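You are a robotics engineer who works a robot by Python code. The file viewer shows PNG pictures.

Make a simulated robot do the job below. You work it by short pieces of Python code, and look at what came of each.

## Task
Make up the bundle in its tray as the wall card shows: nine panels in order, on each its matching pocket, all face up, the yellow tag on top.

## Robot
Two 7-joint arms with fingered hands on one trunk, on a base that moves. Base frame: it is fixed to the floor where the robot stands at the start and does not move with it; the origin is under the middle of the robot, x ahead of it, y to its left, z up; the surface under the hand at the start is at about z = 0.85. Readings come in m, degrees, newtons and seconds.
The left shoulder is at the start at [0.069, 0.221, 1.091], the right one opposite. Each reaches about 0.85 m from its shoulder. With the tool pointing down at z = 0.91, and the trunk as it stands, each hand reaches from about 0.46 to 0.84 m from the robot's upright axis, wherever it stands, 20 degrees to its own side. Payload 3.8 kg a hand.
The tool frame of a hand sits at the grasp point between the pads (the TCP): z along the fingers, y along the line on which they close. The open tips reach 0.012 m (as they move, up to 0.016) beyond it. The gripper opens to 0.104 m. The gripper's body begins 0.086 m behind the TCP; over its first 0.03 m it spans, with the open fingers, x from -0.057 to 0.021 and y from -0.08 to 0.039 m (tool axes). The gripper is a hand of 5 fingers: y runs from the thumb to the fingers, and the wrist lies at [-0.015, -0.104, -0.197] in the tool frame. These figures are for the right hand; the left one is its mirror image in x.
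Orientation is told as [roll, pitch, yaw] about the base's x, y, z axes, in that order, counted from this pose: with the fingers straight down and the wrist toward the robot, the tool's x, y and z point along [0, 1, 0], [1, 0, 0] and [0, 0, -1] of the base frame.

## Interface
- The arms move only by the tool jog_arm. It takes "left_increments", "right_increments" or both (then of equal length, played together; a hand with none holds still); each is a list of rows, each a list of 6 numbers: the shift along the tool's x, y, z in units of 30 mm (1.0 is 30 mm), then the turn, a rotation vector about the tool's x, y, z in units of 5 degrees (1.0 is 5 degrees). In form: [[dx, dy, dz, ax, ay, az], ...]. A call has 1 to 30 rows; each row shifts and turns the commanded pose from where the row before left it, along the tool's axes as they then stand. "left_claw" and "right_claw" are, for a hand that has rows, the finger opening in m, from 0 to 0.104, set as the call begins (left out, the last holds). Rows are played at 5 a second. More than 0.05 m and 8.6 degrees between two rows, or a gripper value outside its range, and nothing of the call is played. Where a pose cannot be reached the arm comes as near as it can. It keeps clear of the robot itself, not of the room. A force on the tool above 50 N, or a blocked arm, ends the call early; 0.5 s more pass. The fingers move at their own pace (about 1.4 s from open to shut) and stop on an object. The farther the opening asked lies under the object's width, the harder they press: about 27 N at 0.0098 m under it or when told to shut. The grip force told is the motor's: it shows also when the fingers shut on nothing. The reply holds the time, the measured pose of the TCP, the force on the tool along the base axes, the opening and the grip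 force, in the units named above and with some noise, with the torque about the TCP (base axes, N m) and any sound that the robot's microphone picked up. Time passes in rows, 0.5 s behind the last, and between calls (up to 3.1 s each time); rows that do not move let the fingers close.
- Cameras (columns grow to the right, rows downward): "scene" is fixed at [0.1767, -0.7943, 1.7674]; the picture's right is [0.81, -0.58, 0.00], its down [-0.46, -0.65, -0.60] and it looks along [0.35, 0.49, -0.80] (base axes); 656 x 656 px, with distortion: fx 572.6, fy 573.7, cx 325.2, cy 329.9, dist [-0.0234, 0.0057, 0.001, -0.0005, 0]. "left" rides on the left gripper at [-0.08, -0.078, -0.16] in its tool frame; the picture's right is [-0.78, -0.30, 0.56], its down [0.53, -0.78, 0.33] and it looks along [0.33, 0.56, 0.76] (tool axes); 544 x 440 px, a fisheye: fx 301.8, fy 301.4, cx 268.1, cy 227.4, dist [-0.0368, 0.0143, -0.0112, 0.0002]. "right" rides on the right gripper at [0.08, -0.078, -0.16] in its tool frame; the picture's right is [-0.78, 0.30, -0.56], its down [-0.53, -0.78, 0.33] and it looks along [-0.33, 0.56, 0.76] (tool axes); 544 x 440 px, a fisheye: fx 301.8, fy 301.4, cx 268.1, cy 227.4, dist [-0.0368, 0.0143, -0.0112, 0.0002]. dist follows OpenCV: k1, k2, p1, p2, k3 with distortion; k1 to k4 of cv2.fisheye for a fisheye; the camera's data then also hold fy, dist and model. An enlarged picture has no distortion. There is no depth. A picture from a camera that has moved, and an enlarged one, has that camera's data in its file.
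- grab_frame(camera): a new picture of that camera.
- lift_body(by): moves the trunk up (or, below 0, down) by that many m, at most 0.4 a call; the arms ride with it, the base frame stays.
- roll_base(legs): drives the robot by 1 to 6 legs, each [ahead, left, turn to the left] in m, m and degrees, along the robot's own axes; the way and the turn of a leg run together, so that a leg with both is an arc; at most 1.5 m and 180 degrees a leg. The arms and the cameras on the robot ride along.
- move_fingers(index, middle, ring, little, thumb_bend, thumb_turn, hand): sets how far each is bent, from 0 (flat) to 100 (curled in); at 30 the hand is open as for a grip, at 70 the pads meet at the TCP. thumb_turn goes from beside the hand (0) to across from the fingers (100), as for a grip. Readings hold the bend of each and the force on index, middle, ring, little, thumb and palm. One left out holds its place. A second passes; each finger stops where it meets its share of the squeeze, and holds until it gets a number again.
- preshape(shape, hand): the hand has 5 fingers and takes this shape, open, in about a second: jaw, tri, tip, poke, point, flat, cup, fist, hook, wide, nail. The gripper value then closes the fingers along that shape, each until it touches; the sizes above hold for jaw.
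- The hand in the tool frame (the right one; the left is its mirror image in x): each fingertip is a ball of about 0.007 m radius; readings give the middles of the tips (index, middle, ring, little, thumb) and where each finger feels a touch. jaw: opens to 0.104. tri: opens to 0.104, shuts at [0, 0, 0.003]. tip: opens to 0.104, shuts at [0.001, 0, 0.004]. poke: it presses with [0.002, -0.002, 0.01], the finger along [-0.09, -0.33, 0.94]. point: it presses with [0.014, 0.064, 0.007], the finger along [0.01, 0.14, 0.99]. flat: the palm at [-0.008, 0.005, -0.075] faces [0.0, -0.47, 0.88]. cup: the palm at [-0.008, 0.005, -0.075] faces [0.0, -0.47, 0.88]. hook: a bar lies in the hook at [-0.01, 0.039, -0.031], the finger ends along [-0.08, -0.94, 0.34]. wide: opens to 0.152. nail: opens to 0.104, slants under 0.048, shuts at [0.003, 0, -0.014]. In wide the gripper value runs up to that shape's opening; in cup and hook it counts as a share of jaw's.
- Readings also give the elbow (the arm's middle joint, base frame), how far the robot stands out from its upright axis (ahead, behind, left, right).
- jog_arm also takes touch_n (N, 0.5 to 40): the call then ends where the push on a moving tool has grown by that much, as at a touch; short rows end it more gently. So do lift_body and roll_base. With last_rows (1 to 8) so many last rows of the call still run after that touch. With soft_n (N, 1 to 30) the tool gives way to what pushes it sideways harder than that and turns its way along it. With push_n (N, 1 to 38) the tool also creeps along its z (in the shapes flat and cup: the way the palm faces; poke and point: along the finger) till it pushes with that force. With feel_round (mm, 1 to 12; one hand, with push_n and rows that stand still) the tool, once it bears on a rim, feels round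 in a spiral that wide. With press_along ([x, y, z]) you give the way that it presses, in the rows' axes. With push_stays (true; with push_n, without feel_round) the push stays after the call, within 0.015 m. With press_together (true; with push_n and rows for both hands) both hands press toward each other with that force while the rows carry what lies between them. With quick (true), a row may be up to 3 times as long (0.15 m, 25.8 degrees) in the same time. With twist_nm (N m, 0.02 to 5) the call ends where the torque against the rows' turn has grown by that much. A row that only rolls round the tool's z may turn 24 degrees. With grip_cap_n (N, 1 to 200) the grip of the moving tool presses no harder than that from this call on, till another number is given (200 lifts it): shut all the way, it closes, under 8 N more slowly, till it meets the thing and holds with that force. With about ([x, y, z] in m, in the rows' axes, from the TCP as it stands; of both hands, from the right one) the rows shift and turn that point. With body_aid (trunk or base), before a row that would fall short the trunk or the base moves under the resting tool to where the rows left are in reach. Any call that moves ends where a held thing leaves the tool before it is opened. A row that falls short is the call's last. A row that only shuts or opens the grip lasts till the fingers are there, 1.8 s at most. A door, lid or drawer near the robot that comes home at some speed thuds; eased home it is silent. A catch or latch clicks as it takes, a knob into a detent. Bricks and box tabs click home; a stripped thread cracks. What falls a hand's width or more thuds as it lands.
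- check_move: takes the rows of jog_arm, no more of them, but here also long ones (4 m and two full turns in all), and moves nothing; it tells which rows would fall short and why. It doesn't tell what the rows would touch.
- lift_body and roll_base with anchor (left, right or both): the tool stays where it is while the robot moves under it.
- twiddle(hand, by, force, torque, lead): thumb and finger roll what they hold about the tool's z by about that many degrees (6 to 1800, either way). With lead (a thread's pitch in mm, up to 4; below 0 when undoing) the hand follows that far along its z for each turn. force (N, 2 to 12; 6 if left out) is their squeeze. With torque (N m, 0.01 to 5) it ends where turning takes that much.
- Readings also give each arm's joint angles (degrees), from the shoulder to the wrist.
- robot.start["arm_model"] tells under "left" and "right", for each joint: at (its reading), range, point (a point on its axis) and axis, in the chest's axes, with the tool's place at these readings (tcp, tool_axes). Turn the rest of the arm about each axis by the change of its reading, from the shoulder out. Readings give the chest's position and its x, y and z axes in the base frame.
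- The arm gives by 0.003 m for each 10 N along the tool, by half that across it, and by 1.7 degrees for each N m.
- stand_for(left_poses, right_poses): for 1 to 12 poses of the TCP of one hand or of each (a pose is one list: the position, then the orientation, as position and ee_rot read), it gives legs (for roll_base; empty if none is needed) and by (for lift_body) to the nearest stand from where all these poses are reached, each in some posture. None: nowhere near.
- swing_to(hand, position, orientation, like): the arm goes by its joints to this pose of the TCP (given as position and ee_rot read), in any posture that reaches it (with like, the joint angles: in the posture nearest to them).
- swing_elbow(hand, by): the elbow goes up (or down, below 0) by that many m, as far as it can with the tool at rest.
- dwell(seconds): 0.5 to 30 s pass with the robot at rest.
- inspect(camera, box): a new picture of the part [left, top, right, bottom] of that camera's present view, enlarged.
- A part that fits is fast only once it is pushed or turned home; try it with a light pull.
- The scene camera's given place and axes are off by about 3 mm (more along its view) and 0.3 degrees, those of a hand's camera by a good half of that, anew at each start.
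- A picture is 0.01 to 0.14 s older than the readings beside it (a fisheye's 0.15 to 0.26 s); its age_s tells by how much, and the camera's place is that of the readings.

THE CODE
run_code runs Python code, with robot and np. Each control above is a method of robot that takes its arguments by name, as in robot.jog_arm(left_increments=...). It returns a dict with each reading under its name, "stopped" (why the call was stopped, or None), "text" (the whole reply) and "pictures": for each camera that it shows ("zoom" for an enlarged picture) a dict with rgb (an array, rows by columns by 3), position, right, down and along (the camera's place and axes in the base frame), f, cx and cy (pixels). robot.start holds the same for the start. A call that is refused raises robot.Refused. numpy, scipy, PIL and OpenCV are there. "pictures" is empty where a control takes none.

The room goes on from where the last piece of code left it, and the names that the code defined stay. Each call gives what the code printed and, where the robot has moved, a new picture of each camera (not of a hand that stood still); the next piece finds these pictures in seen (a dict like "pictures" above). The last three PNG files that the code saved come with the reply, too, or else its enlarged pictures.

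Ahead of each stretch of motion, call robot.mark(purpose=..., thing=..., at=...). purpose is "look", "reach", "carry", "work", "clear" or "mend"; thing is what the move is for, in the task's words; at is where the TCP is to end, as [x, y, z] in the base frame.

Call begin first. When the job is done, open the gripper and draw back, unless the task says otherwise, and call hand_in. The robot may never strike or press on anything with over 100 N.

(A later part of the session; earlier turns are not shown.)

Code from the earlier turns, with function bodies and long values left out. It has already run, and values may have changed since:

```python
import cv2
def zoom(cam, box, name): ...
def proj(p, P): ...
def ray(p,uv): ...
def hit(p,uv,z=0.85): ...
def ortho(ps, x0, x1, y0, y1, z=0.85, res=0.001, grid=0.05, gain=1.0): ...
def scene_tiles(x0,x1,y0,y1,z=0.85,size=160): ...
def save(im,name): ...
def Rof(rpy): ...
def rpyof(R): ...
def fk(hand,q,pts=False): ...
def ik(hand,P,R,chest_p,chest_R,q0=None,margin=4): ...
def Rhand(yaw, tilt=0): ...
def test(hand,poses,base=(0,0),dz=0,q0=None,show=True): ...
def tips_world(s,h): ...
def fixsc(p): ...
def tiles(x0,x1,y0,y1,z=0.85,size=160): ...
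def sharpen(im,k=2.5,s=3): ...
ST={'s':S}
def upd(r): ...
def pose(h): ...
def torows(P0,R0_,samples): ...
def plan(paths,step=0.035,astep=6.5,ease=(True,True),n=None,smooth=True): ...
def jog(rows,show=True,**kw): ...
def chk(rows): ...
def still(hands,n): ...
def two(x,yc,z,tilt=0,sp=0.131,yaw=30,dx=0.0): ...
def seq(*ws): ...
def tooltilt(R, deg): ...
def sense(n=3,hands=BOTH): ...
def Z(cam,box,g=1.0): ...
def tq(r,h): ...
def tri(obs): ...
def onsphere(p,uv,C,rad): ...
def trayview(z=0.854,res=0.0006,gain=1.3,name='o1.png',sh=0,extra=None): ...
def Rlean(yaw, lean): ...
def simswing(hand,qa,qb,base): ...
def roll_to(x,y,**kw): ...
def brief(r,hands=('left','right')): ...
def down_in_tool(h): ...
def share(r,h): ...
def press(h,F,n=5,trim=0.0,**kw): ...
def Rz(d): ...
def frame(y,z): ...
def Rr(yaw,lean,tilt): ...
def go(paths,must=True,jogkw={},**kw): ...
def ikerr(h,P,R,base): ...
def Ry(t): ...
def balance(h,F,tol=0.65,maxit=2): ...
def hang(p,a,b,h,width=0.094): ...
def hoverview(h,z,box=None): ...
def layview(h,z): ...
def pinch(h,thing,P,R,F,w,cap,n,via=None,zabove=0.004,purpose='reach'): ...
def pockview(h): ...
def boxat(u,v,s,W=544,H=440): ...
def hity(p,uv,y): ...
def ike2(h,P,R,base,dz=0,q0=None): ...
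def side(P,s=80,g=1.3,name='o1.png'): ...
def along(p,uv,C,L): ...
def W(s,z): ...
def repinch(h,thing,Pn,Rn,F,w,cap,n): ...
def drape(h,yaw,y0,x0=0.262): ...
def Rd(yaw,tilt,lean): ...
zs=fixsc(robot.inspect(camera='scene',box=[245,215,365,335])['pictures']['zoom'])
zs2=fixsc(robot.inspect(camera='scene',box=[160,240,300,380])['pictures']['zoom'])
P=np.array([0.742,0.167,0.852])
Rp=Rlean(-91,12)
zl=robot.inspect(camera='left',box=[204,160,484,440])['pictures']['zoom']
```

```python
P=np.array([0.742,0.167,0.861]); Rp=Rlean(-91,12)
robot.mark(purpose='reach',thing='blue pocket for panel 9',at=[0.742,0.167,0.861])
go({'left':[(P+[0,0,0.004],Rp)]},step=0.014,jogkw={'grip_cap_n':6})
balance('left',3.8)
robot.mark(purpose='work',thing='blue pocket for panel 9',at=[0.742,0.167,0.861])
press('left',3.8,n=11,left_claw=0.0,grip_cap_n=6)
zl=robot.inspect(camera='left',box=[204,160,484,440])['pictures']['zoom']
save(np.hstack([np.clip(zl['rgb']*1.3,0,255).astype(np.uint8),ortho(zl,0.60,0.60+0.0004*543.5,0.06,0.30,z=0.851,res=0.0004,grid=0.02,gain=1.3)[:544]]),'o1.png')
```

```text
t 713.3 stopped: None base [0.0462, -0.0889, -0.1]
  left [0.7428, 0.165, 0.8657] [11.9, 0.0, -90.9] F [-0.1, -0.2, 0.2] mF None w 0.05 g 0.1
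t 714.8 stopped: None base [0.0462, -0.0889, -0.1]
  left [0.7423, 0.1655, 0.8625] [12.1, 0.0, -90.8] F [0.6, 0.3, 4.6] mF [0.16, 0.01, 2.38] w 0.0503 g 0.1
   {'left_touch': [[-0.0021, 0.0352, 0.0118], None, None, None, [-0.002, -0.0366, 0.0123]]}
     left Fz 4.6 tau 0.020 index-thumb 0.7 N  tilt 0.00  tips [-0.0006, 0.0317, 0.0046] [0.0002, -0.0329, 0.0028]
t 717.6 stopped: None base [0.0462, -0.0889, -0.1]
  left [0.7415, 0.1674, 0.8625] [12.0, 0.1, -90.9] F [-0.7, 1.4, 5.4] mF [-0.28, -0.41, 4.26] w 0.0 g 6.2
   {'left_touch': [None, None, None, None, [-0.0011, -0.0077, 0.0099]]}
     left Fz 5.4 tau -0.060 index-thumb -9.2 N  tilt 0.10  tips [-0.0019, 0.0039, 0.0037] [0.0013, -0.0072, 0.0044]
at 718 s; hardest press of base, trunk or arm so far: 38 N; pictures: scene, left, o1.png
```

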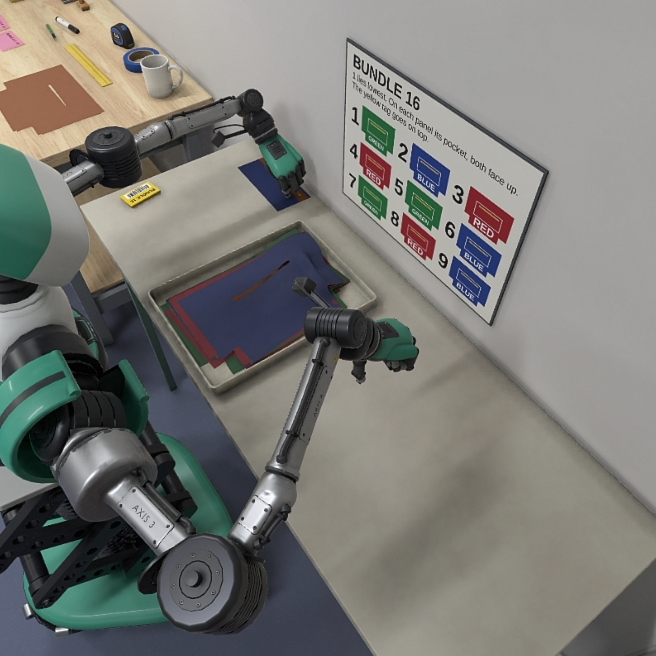

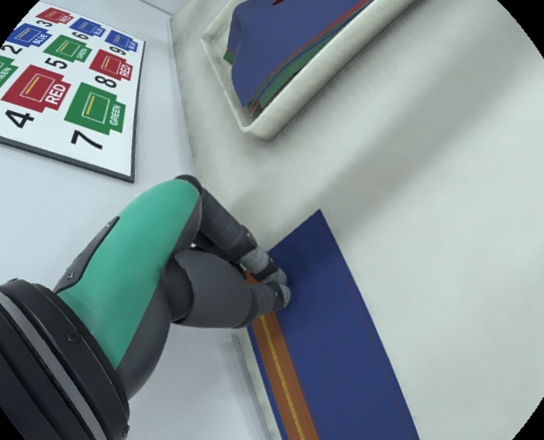

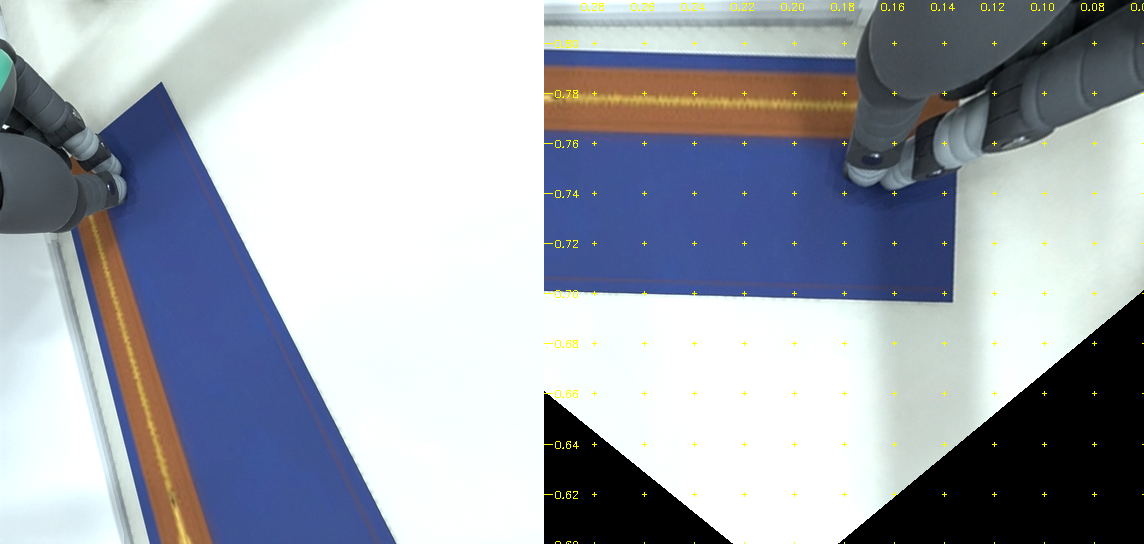

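```python
import linecache,re
keys=sorted([k for k in linecache.cache if re.match(r'code\d+',str(k))],key=lambda s:int(s[4:]))
Rp=tooltilt(Rlean(-91,10),0.0)
repinch('left','blue pocket for panel 9',(0.743,0.183,0.8615),Rp,5.2,0.057,8,12)
zl=robot.inspect(camera='left',box=[204,160,484,440])['pictures']['zoom']
save(np.hstack([np.clip(zl['rgb']*1.3,0,255).astype(np.uint8),ortho(zl,0.60,0.60+0.0004*543.5,0.06,0.30,z=0.851,res=0.0004,grid=0.02,gain=1.3)[:544]]),'o1.png')
```

```text
t 718.8 stopped: None base [0.0462, -0.0889, -0.1]
  left [0.741, 0.1668, 0.8744] [10.1, -0.1, -90.9] F [-0.1, 1.0, -0.3] mF None w 0.0 g 6.2
t 719.8 stopped: None base [0.0462, -0.0889, -0.1]
  left [0.7418, 0.169, 0.874] [10.1, -0.1, -91.0] F [0.6, 0.2, -0.5] mF None w 0.0532 g 0.2
   {'left hand out of reach, approached as far as the arm can': 'row 2 (row 2: the arm is stretched; short by 0.007 m and 0.0 degrees)'}
t 721.3 stopped: None base [0.0462, -0.0889, -0.1]
  left [0.7404, 0.1686, 0.8625] [10.2, -0.1, -90.9] F [-0.2, 0.2, 3.0] mF [-0.01, 0.2, 0.17] w 0.0549 g 0.1
   {'left_touch': [[-0.0032, 0.0373, 0.0118], None, None, None, [-0.0028, -0.0407, 0.0118]]}
     left Fz 3.0 tau 0.050 index-thumb 1.5 N  tilt -0.10  tips [-0.0006, 0.0349, 0.0034] [0.0009, -0.0372, 0.0027]
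t 722.2 stopped: None base [0.0462, -0.0889, -0.1]
  left [0.7403, 0.1684, 0.8624] [10.2, -0.1, -90.9] F [-1.0, 0.5, 5.1] mF [-0.3, 0.57, 4.28] w 0.0572 g 0.0
   {'left_touch': [[-0.0028, 0.0376, 0.0118], None, None, None, [-0.0026, -0.042, 0.0122]]}
     left Fz 5.1 tau 0.020 index-thumb 0.7 N  tilt -0.10  tips [-0.0006, 0.0349, 0.0034] [0.0009, -0.0372, 0.0027]
t 725.2 stopped: None base [0.0462, -0.0888, -0.1]
  left [0.7405, 0.1682, 0.8629] [10.2, 0.0, -90.9] F [-1.7, 1.3, 4.8] mF [-0.1, -0.51, 5.5] w 0.0 g 3.9
   {'left_touch': [None, None, None, None, [-0.0019, -0.0081, 0.01]]}
     left Fz 4.8 tau -0.100 index-thumb -16.2 N  tilt -0.00  tips [-0.002, 0.0041, 0.0043] [0.0008, -0.0073, 0.004]
at 725 s; hardest press of base, trunk or arm so far: 38 N; pictures: scene, o1.png
```

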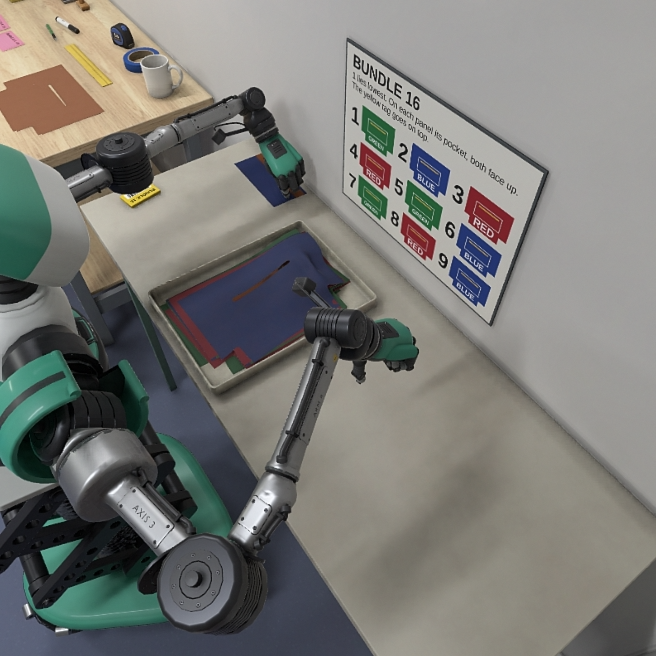

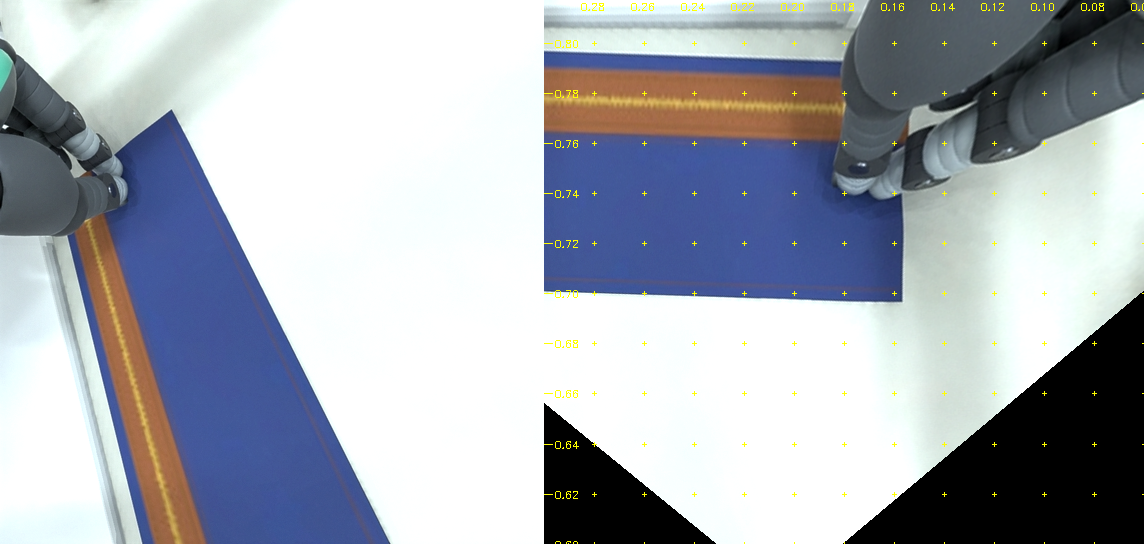

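```python
P0,R0_=pose('left')
for yaw,lean in [(-86,12),(-84,12),(-82,12),(-86,14)]:
    Rp=tooltilt(Rlean(yaw,lean),-0.35); Pn=np.array([0.743,0.205,0.8615])
    for dx in (0,0.008,0.016):
        t=chk(plan({'left':[(P0+[0,0,0.012],Rp),(Pn+[0,0,0.014],Rp),(Pn+[dx,0,-0.002],Rp)]},n=8))
        print(yaw,lean,dx,t[:110].replace('\n',' '))
```

```text
-86 12 0 every row is in reach left fingertips at the last pose, as now bent (base frame): [[0.742, 0.201, 0.853], [0.7
-86 12 0.008 left hand would fall short: row 8 (row 8: the arm is stretched; short by 0.008 m and 0.0 degrees; the last pos
-86 12 0.016 left hand would fall short: row 7, 8 (row 7: the arm is stretched; short by 0.01 m and 0.0 degrees; the last p
-84 12 0 every row is in reach left fingertips at the last pose, as now bent (base frame): [[0.742, 0.201, 0.853], [0.7
-84 12 0.008 every row is in reach left fingertips at the last pose, as now bent (base frame): [[0.75, 0.201, 0.853], [0.74
-84 12 0.016 left hand would fall short: row 7, 8 (row 7: the arm is stretched; short by 0.004 m and 0.0 degrees; the last 
-82 12 0 every row is in reach left fingertips at the last pose, as now bent (base frame): [[0.742, 0.201, 0.853], [0.7
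-82 12 0.008 every row is in reach left fingertips at the last pose, as now bent (base frame): [[0.75, 0.201, 0.853], [0.74
-82 12 0.016 left hand would fall short: row 8 (row 8: the arm is stretched; short by 0.007 m and 0.0 degrees; the last pos
-86 14 0 every row is in reach left fingertips at the last pose, as now bent (base frame): [[0.742, 0.201, 0.853], [0.7
-86 14 0.008 every row is in reach left fingertips at the last pose, as now bent (base frame): [[0.75, 0.201, 0.853], [0.74
-86 14 0.016 left hand would fall short: row 8 (row 8: the arm is stretched; short by 0.008 m and 0.0 degrees; the last pos
at 726 s; hardest press of base, trunk or arm so far: 38 N; pictures: scene
```

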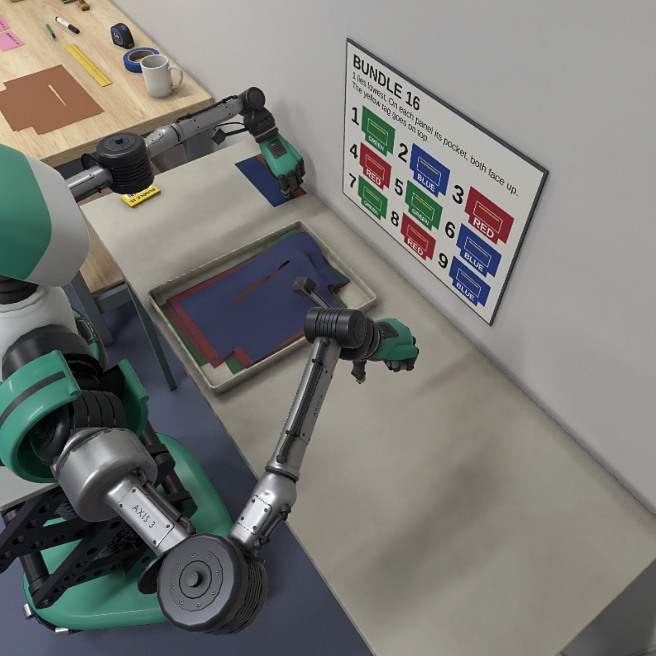

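```python
Rp=tooltilt(Rlean(-84,12),-0.3); Pn=np.array([0.741,0.206,0.8615])
robot.mark(purpose='mend',thing='blue pocket for panel 9',at=[float(v) for v in Pn])
P0,R0_=pose('left')
jog(plan({'left':[(P0+[0,0.002,0.012],Rlean(-88,12))]},n=2))
jog(plan({'left':[(Pn+[0,0,0.014],Rp),(Pn+[0,0,0.003],Rp)]},n=7),left_claw=0.057)
press('left',5.0,n=7)
zl=robot.inspect(camera='left',box=[204,160,484,440])['pictures']['zoom']
save(np.hstack([np.clip(zl['rgb']*1.3,0,255).astype(np.uint8),ortho(zl,0.60,0.60+0.0004*543.5,0.10,0.34,z=0.851,res=0.0004,grid=0.02,gain=1.3)[:544]]),'o1.png')
```

```text
t 726.5 stopped: None base [0.0462, -0.0889, -0.1]
  left [0.7412, 0.17, 0.8723] [11.8, 0.0, -88.2] F [0.3, -0.5, 0.3] mF None w 0.0 g 7.7
t 728.5 stopped: None base [0.0462, -0.0889, -0.1]
  left [0.7404, 0.2068, 0.8646] [12.1, -0.6, -84.1] F [0.2, -0.2, -0.2] mF None w 0.0562 g 0.1
t 730.4 stopped: None base [0.0462, -0.0889, -0.1]
  left [0.7401, 0.2056, 0.8621] [12.4, 0.0, -84.1] F [-0.1, -0.5, 4.5] mF [-0.35, -0.08, 4.18] w 0.0579 g 0.0
   {'left_touch': [None, None, None, None, [-0.0044, -0.0411, 0.0119]]}
     left Fz 4.5 tau -0.205 index-thumb -5.7 N  tilt -0.00  tips [0.0002, 0.0349, 0.0044] [-0.0005, -0.0361, 0.0034]
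at 730 s; hardest press of base, trunk or arm so far: 38 N; pictures: scene, left, o1.png
```

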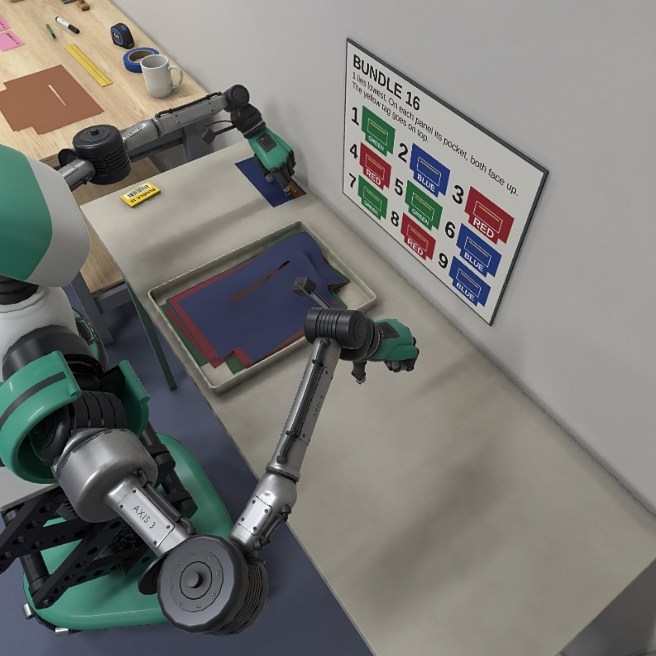

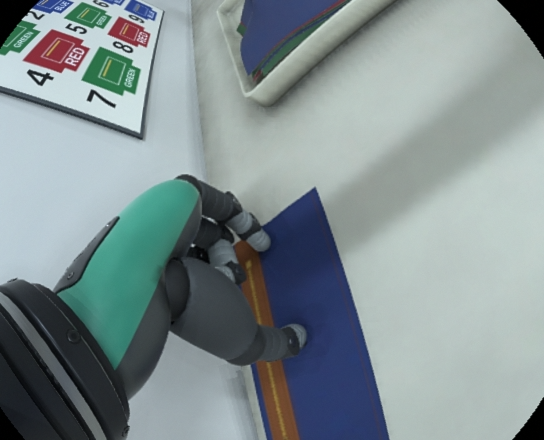

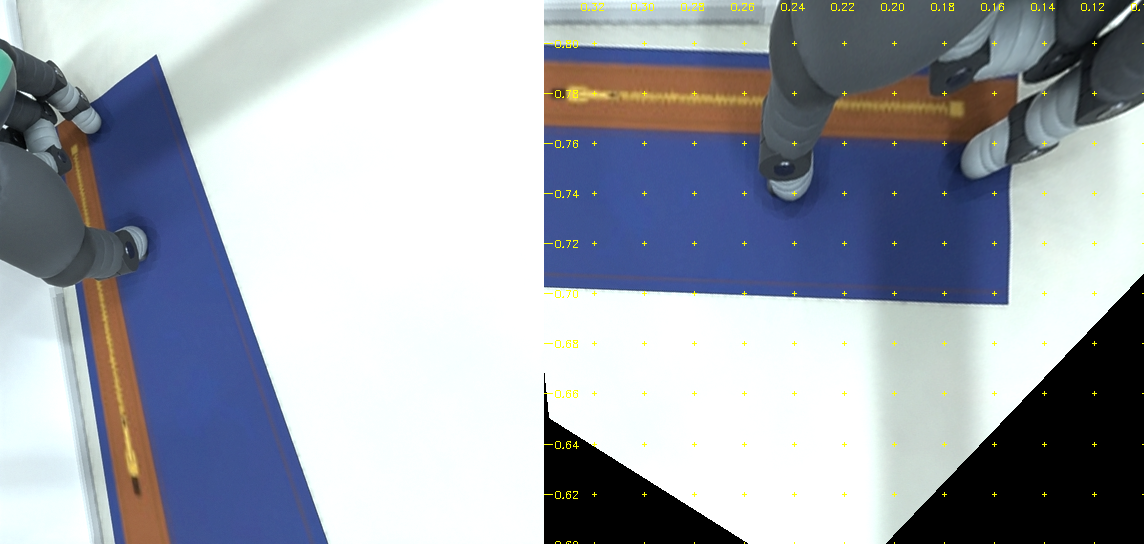

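```python
Fz,d,a=press('left',5.2,n=4,trim=-0.2)
```

```text
t 731.7 stopped: None base [0.0462, -0.0889, -0.1]
  left [0.7402, 0.2052, 0.8619] [12.1, -0.1, -84.0] F [-0.3, 0.2, 5.2] mF [-0.19, 0.44, 4.75] w 0.0571 g 0.0
   {'left_touch': [[-0.0027, 0.0374, 0.0122], None, None, None, [-0.0035, -0.041, 0.0125]]}
     left Fz 5.2 tau -0.129 index-thumb -3.6 N  tilt -0.10  tips [0.0002, 0.0349, 0.0044] [-0.0005, -0.0361, 0.0034]
at 732 s; hardest press of base, trunk or arm so far: 38 N; pictures: scene
```

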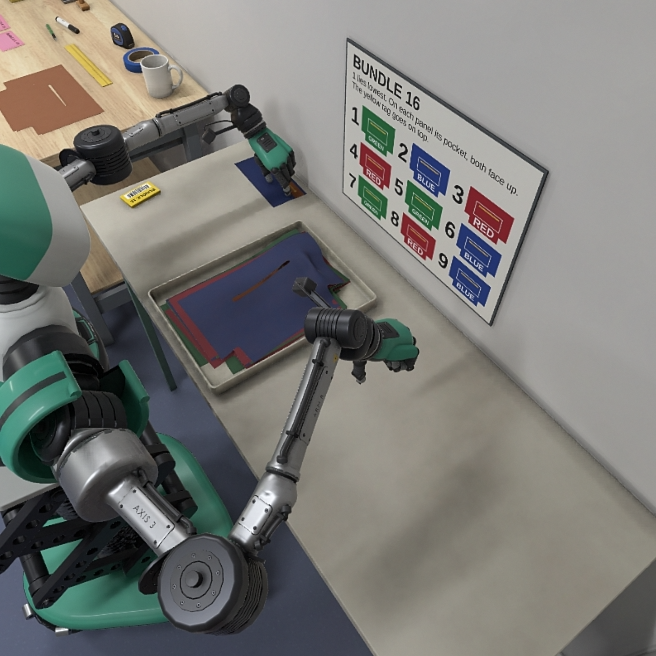

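```python
robot.mark(purpose='work',thing='blue pocket for panel 9',at=[0.74,0.205,0.862])
press('left',5.2,n=12,trim=-0.07,left_claw=0.0,grip_cap_n=8)
zl=robot.inspect(camera='left',box=[204,160,484,440])['pictures']['zoom']
save(np.hstack([np.clip(zl['rgb']*1.3,0,255).astype(np.uint8),ortho(zl,0.60,0.60+0.0004*543.5,0.10,0.34,z=0.851,res=0.0004,grid=0.02,gain=1.3)[:544]]),'o1.png')
```

```text
t 734.7 stopped: None base [0.0462, -0.0888, -0.1]
  left [0.74, 0.2073, 0.8643] [12.0, 0.0, -84.0] F [-1.2, 2.0, 3.8] mF [-0.31, -0.32, 5.08] w 0.0001 g 4.1
   {'left_touch': [None, None, None, None, [-0.0016, -0.0108, 0.0098]]}
     left Fz 3.8 tau -0.058 index-thumb -7.6 N  tilt -0.00  tips [-0.0019, 0.0023, 0.0037] [0.0006, -0.0093, 0.0039]
at 735 s; hardest press of base, trunk or arm so far: 38 N; pictures: scene, left, o1.png
```

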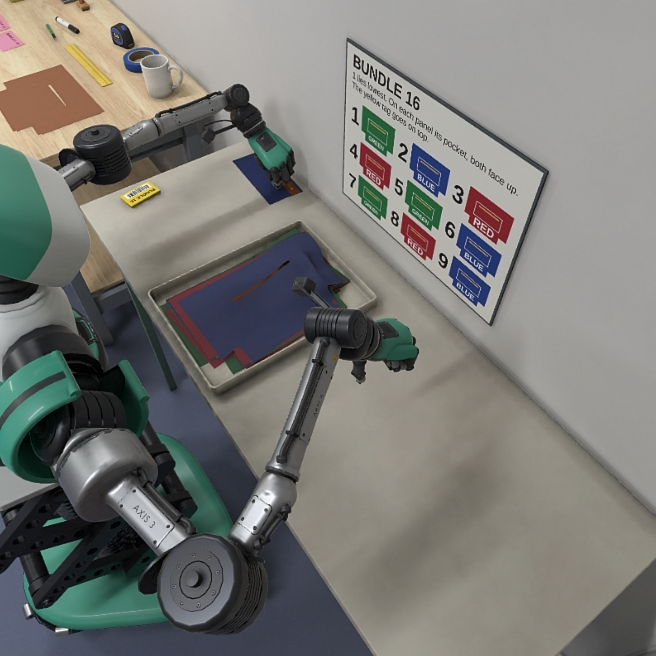

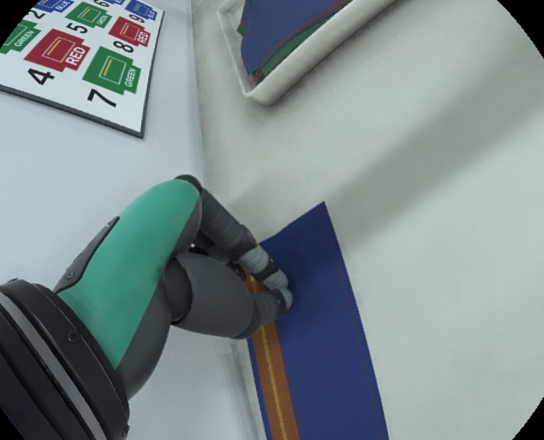

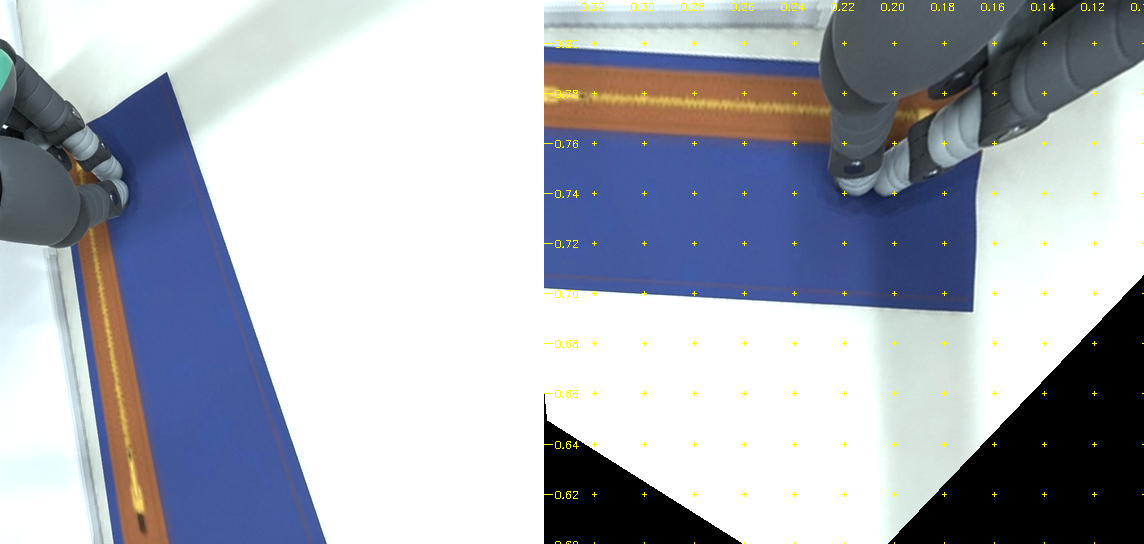

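```python
side(np.array([0.745,0.195,0.855]),s=70,g=1.4,name='o1.png')
zs=fixsc(robot.inspect(camera='scene',box=[225,130,315,220])['pictures']['zoom'])
save(np.clip(zs['rgb']*1.5,0,255).astype(np.uint8),'o2.png')
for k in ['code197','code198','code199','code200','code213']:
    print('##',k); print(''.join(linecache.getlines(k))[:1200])
```

```text
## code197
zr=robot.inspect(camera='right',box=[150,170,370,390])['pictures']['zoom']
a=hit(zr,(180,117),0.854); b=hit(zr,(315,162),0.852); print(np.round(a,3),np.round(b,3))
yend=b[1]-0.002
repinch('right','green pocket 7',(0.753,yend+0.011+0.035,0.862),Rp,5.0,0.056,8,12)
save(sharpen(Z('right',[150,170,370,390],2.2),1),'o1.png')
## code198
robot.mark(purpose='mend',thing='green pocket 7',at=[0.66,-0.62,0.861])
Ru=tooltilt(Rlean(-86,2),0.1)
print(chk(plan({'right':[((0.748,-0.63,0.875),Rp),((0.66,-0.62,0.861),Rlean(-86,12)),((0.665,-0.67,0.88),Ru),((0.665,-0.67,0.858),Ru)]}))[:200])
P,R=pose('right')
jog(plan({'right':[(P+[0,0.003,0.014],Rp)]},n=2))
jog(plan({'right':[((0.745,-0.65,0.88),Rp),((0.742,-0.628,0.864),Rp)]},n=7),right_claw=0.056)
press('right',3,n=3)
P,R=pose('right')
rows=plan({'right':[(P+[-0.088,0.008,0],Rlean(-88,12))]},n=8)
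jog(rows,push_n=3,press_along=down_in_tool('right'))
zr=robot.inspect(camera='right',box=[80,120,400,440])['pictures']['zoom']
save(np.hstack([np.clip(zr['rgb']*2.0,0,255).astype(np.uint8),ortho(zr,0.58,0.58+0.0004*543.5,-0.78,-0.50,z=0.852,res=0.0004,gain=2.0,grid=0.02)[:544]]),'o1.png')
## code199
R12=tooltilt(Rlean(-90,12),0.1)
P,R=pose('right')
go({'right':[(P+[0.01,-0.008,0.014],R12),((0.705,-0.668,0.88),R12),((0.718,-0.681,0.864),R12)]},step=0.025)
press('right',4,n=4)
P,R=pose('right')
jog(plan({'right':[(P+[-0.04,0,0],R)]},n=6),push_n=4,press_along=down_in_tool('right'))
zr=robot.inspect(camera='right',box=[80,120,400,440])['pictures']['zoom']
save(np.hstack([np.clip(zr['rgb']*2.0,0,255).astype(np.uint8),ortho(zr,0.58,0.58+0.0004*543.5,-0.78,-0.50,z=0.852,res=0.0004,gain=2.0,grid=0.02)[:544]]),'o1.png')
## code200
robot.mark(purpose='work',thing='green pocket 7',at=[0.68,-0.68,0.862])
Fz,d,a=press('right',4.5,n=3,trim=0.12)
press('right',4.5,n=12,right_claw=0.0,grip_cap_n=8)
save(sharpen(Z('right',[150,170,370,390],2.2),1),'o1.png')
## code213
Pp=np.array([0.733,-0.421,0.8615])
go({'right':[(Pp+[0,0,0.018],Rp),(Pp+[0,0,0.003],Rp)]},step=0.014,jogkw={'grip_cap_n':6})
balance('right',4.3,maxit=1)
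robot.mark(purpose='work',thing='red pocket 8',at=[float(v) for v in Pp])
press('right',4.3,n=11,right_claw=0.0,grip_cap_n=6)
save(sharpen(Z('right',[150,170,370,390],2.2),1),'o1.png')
at 735 s; hardest press of base, trunk or arm so far: 38 N; pictures: o1.png, o2.png
```

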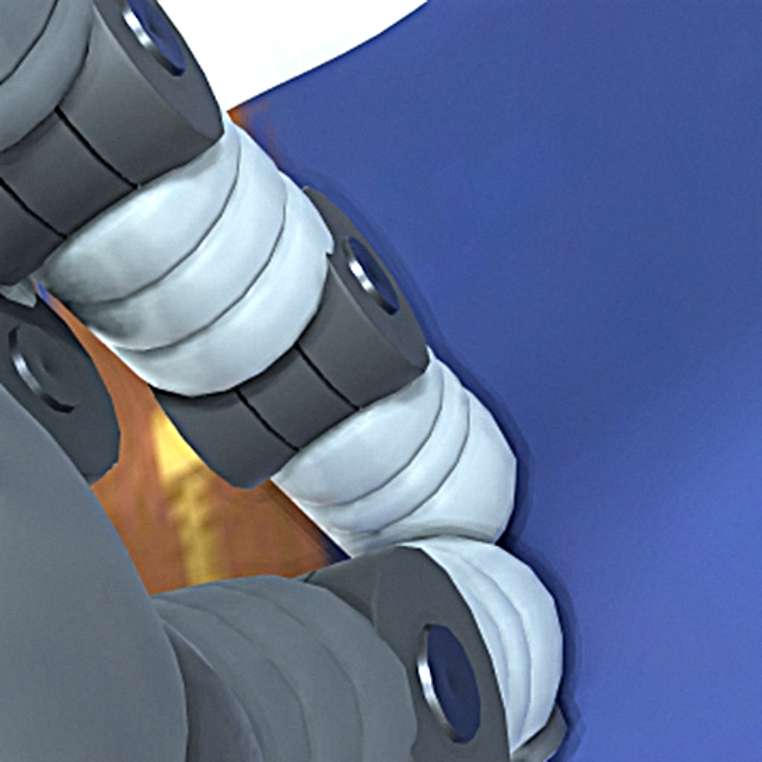

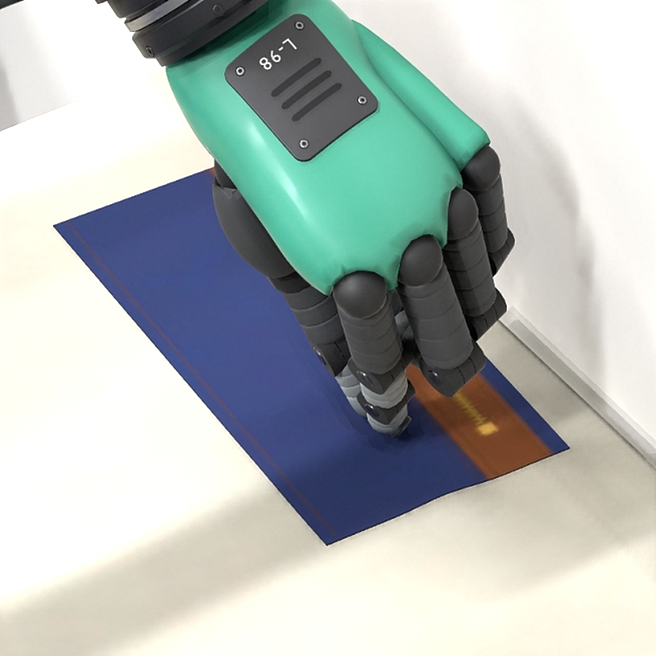

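```python
P0,R0_=pose('left')
Rc=Rlean(-72,12); C=np.array([0.742,0.268,0.8625])
path={'left':[(P0+[0,0.002,0.014],R0_),(C+[0,-0.01,0.016],Rc),(C+[0,0,0.003],Rc)]}
print(chk(plan({'left':path['left']+[(C+[0.004,0,-0.003],Rc),(C+[-0.11,-0.03,0],Rc)]},step=0.02))[:150])
robot.mark(purpose='mend',thing='blue pocket for panel 9',at=[0.632,0.238,0.862])
go(path,step=0.02,astep=5)
press('left',3.5,n=4)
P1,R1=pose('left')
jog(plan({'left':[(P1+[-0.11,-0.03,0],R1)]},n=10),push_n=3.5,press_along=down_in_tool('left'))
zl=robot.inspect(camera='left',box=[154,110,484,440])['pictures']['zoom']
save(np.hstack([np.clip(zl['rgb']*1.3,0,255).astype(np.uint8),ortho(zl,0.53,0.53+0.0005*543.5,0.08,0.38,z=0.851,res=0.0005,grid=0.02,gain=1.3)[:544]]),'o1.png')
```

```text
every row is in reach
left fingertips at the last pose, as now bent (base frame): [[0.632, 0.235, 0.854], [0.63, 0.241, 0.906], [0.642, 0.248, 0.917],
t 736.4 stopped: None base [0.0462, -0.0889, -0.1]
  left [0.7426, 0.2658, 0.8628] [11.9, 0.0, -72.1] F [-1.4, -0.7, 2.0] mF None w 0.0001 g 7.7
t 737.4 stopped: None base [0.0462, -0.0889, -0.1]
  left [0.7431, 0.2661, 0.8627] [11.9, 0.1, -72.1] F [-0.6, -1.7, 3.9] mF [-0.08, -0.45, 3.99] w 0.0001 g 7.7
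     left Fz 3.9 tau -0.031 index-thumb -4.2 N  tilt 0.10  tips [-0.0023, 0.0029, 0.0036] [0.0022, -0.0076, 0.0039]
t 740.0 stopped: None base [0.0462, -0.0889, -0.1]
  left [0.6342, 0.2361, 0.8626] [12.1, 0.1, -71.9] F [1.3, -0.1, 4.5] mF None w 0.0001 g 8.0
   {'left_touch': [None, None, None, None, [-0.0003, -0.0081, 0.0089]]}
at 740 s; hardest press of base, trunk or arm so far: 38 N; pictures: scene, left, o1.png
```

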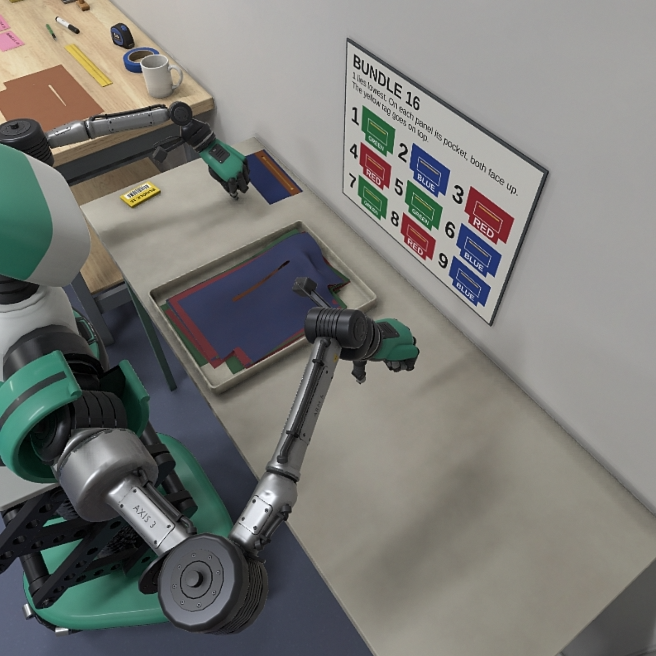

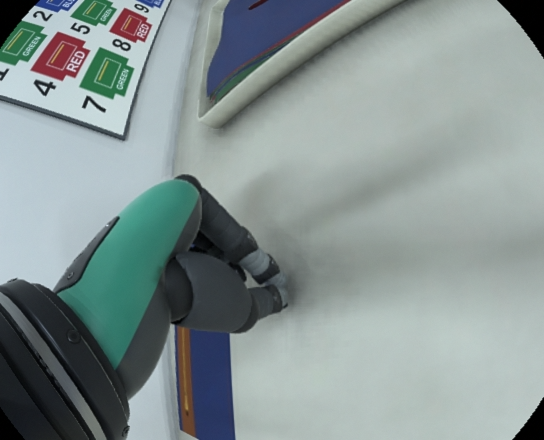

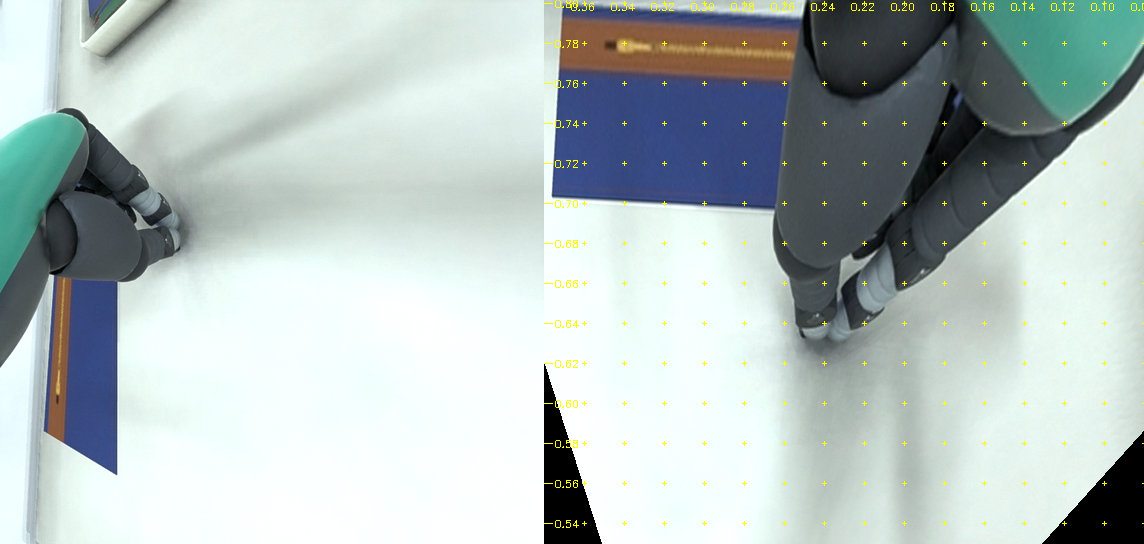

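```python
T=tiles(0.62,0.82,0.12,0.42,size=100)
save(ortho(T,0.62,0.82,0.12,0.42,z=0.852,res=0.0004,grid=0.02,gain=1.2),'o1.png')
P0,R0_=pose('left')
for yaw,lean in [(-90,14),(-88,14),(-86,12),(-84,12),(-90,17)]:
    Rp=Rlean(yaw,lean); Pn=np.array([0.743,0.228,0.8615])
    for dx in (0,0.006):
        t=chk(plan({'left':[(P0+[0,0,0.02],R0_),(Pn+[0,0,0.02],Rp),(Pn+[dx,0,-0.002],Rp)]},n=8))
        print(yaw,lean,dx,t[:100].replace('\n',' '))
```

```text
-90 14 0 every row is in reach left fingertips at the last pose, as now bent (base frame): [[0.74, 0.225, 0.8
-90 14 0.006 left hand would fall short: row 7, 8 (row 7: the arm is stretched; short by 0.007 m and 0.0 degrees;
-88 14 0 every row is in reach left fingertips at the last pose, as now bent (base frame): [[0.74, 0.225, 0.8
-88 14 0.006 left hand would fall short: row 8 (row 8: the arm is stretched; short by 0.011 m and 0.0 degrees; th
-86 12 0 every row is in reach left fingertips at the last pose, as now bent (base frame): [[0.74, 0.225, 0.8
-86 12 0.006 left hand would fall short: row 7, 8 (row 7: the arm is stretched; short by 0.006 m and 0.0 degrees;
-84 12 0 every row is in reach left fingertips at the last pose, as now bent (base frame): [[0.74, 0.225, 0.8
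-84 12 0.006 left hand would fall short: row 8 (row 8: the arm is stretched; short by 0.008 m and 0.0 degrees; th
-90 17 0 every row is in reach left fingertips at the last pose, as now bent (base frame): [[0.74, 0.225, 0.8
-90 17 0.006 every row is in reach left fingertips at the last pose, as now bent (base frame): [[0.746, 0.225, 0.
at 744 s; hardest press of base, trunk or arm so far: 38 N; pictures: scene, o1.png
```

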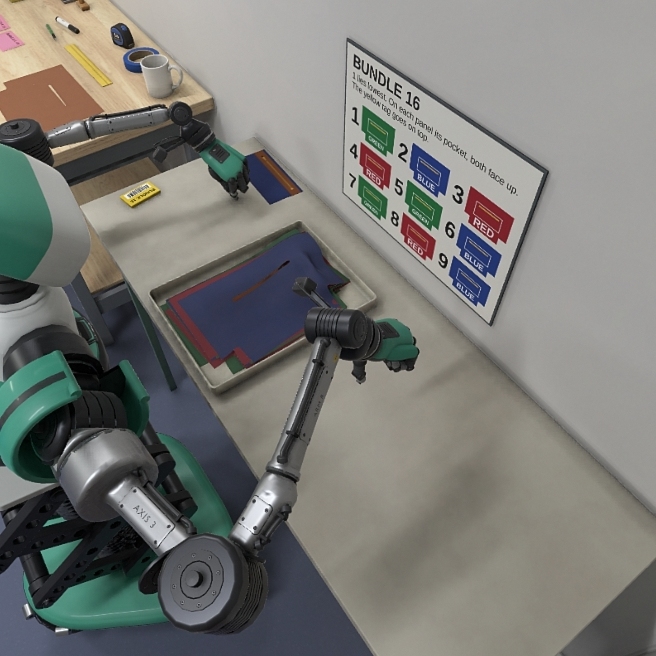

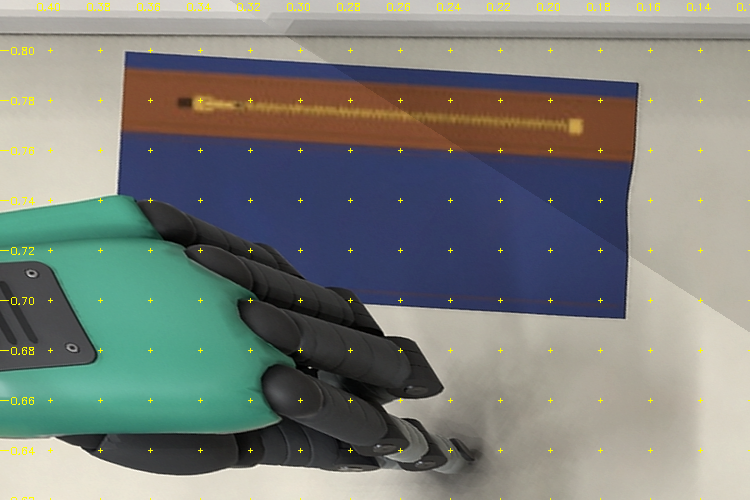

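```python
Rp=Rlean(-88,14); Pn=np.array([0.741,0.229,0.8605])
robot.mark(purpose='mend',thing='blue pocket for panel 9',at=[float(v) for v in Pn])
P0,R0_=pose('left')
jog(plan({'left':[(P0+[0.004,0,0.014],R0_)]},n=1),show=False)
go({'left':[(P0+[0.05,-0.003,0.028],Rlean(-81,13)),(Pn+[-0.004,0,0.02],Rp),(Pn+[0,0,0.004],Rp)]},step=0.018,jogkw={'left_claw':0.08})
press('left',5.0,n=6)
```

```text
t 746.5 stopped: None base [0.0462, -0.0889, -0.1]
  left [0.7403, 0.2296, 0.8647] [14.2, -0.2, -88.2] F [0.7, 0.0, 0.0] mF None w 0.0796 g 0.1
t 747.9 stopped: None base [0.0462, -0.0889, -0.1]
  left [0.7411, 0.2278, 0.8614] [14.3, -0.1, -88.0] F [-0.9, -0.2, 4.7] mF [-0.4, 0.05, 2.81] w 0.078 g 0.1
   {'left_touch': [[-0.0027, 0.0517, 0.0105], None, None, None, [-0.0043, -0.0539, 0.0105]]}
     left Fz 4.7 tau -0.071 index-thumb -1.4 N  tilt -0.10  tips [-0.0002, 0.0469, 0.0042] [-0.0008, -0.0479, 0.0032]
at 748 s; hardest press of base, trunk or arm so far: 38 N; pictures: scene, left
```

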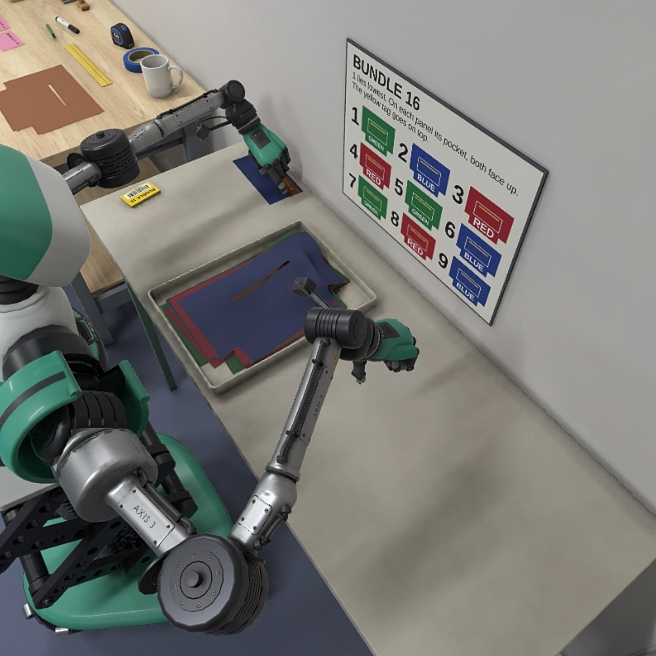

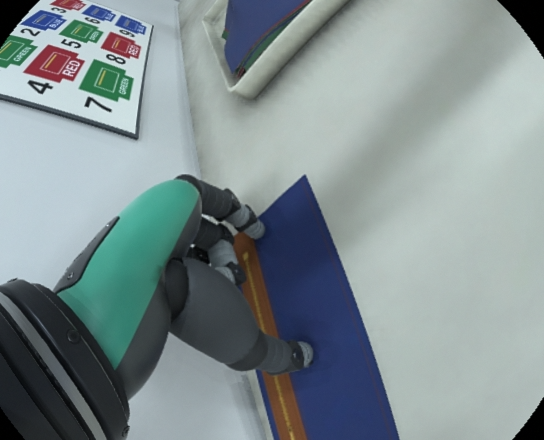

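```python
robot.mark(purpose='work',thing='blue pocket for panel 9',at=[0.741,0.228,0.862])
press('left',5.5,n=4,left_claw=0.052,grip_cap_n=8)
zl=robot.inspect(camera='left',box=[204,160,484,440])['pictures']['zoom']
zs=fixsc(robot.inspect(camera='scene',box=[225,130,315,220])['pictures']['zoom'])
save(np.hstack([np.clip(zl['rgb']*1.3,0,255).astype(np.uint8),cv2.resize(np.clip(zs['rgb']*1.5,0,255).astype(np.uint8),(544,544))]),'o1.png')
```

```text
t 749.3 stopped: None base [0.0462, -0.0889, -0.1]
  left [0.7415, 0.2284, 0.8619] [14.4, -0.2, -88.1] F [-0.1, 0.2, 6.2] mF [-0.35, 0.06, 6.46] w 0.0394 g 0.2
   {'left_touch': [[-0.0021, 0.0262, 0.0119], None, None, None, [-0.003, -0.0292, 0.0107]]}
     left Fz 6.2 tau -0.029 index-thumb -0.8 N  tilt -0.20  tips [0.0, 0.024, 0.003] [0.0015, -0.0271, 0.0025]
at 749 s; hardest press of base, trunk or arm so far: 38 N; pictures: scene, left, o1.png
```

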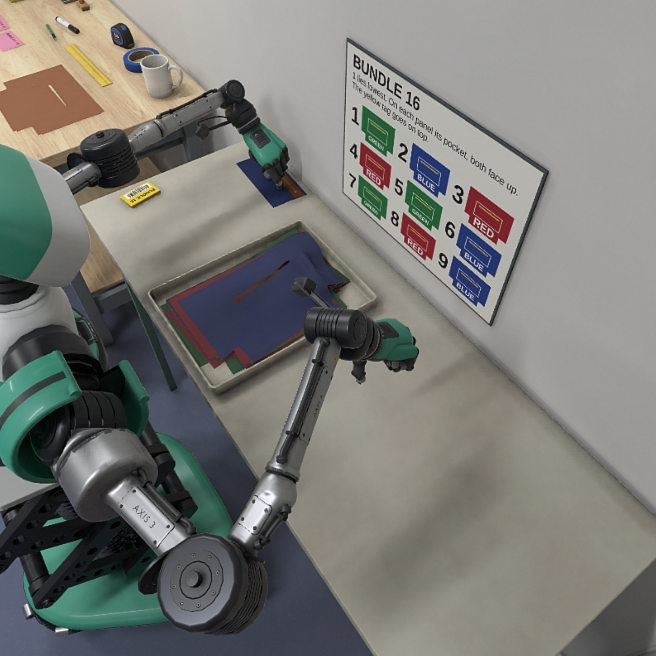

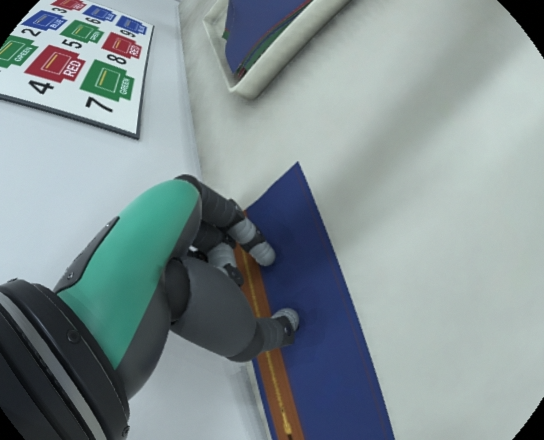

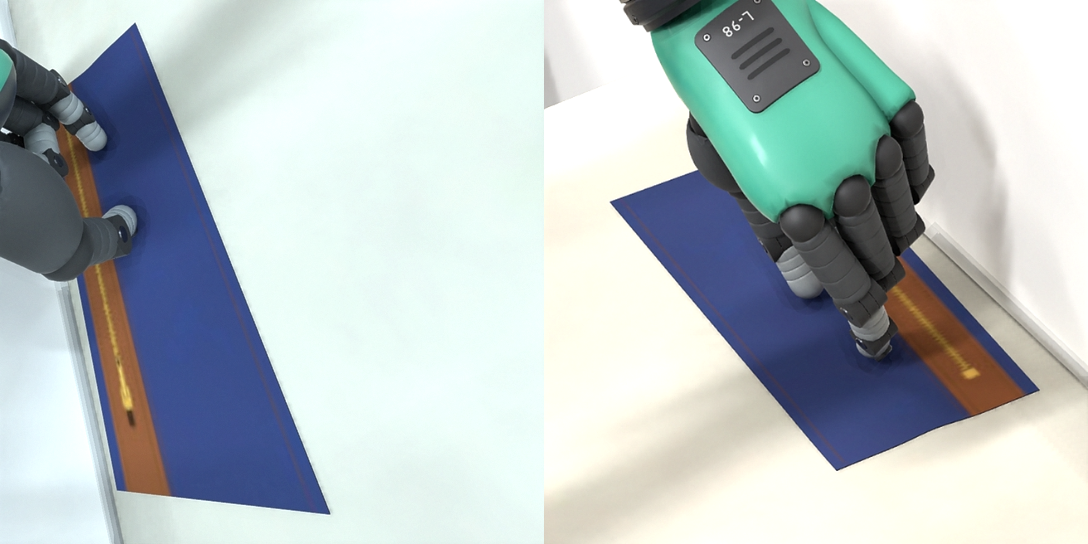

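```python
save(ortho(zl,0.64,0.82,0.10,0.38,z=0.851,res=0.0004,grid=0.02,gain=1.3),'o1.png')
print(np.round(hit(zl,(135,23),0.851),4),np.round(hit(zl,(329,513),0.851),4),np.round(hit(zl,(118,490),0.851),4))
```

```text
[0.6939 0.1541 0.851 ] [0.7069 0.3602 0.851 ] [0.802  0.3543 0.851 ]
at 749 s; hardest press of base, trunk or arm so far: 38 N; pictures: o1.png
```

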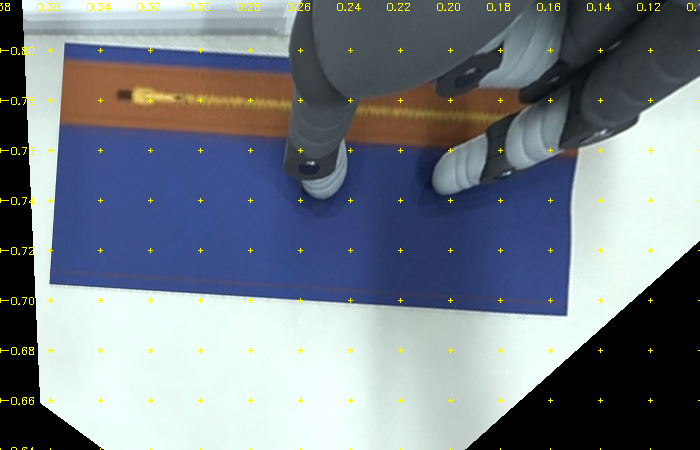

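```python
Rp=tooltilt(Rlean(-90,13),0.1); Pn=np.array([0.742,0.218,0.8605])
robot.mark(purpose='mend',thing='blue pocket for panel 9',at=[0.655,0.21,0.861])
P0,R0_=pose('left')
rows=plan({'left':[(P0+[0,-0.002,0.008],R0_),(Pn+[0,0,0.009],Rp),(Pn+[0,0,0.002],Rp)]},n=5)
print(chk(rows)[:80])
jog(rows,left_claw=0.08)
press('left',5.0,n=4)
P1,R1=pose('left')
Ru=tooltilt(Rlean(-88,1),0.1)
jog(plan({'left':[(P1+[-0.085,-0.008,0],Ru)]},n=9),push_n=5.0,press_along=down_in_tool('left'))
r=ST['s']; share(r,'left')
zl=robot.inspect(camera='left',box=[154,110,484,440])['pictures']['zoom']
save(np.hstack([np.clip(zl['rgb']*1.3,0,255).astype(np.uint8),ortho(zl,0.55,0.55+0.0005*543.5,0.08,0.38,z=0.851,res=0.0005,grid=0.02,gain=1.3)[:544]]),'o1.png')
```

```text
every row is in reach
left fingertips at the last pose, as now bent (base frame)
t 751.1 stopped: None base [0.0462, -0.0889, -0.1]
  left [0.738, 0.2146, 0.8626] [13.1, 0.0, -90.2] F [0.1, -0.1, 6.2] mF None w 0.0783 g 5.1
   {'left_touch': [[-0.003, 0.0429, 0.0121], None, None, None, [-0.0026, -0.0443, 0.0116]]}
t 752.2 stopped: None base [0.0462, -0.0889, -0.1]
  left [0.7377, 0.2164, 0.8618] [13.0, 0.1, -90.2] F [-1.0, 0.7, 3.7] mF [0.15, 0.41, 4.66] w 0.0685 g 0.8
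   {'left_touch': [[-0.0032, 0.0441, 0.0116], None, None, None, [-0.003, -0.0459, 0.0121]]}
     left Fz 3.7 tau 0.030 index-thumb 0.8 N  tilt 0.10  tips [0.0003, 0.0402, 0.0034] [0.0001, -0.0413, 0.0029]
t 754.4 stopped: stopped in row 9 (left hand): the held thing left the tool; the commanded pose is now the measured one base [0.0462, -0.0889, -0.1]
  left [0.6686, 0.2094, 0.8631] [3.0, 0.2, -88.0] F [-0.3, -0.1, 1.3] mF None w 0.0821 g 0.1
   {'stopped in row 9 (left hand)': 'the held thing left the tool; the commanded pose is now the measured one'}
     left Fz 1.3 tau -0.059 index-thumb -1.2 N  tilt 0.20  tips [0.0003, 0.0479, 0.0041] [0.0003, -0.0475, 0.0029]
at 754 s; hardest press of base, trunk or arm so far: 38 N; pictures: scene, left, o1.png
```

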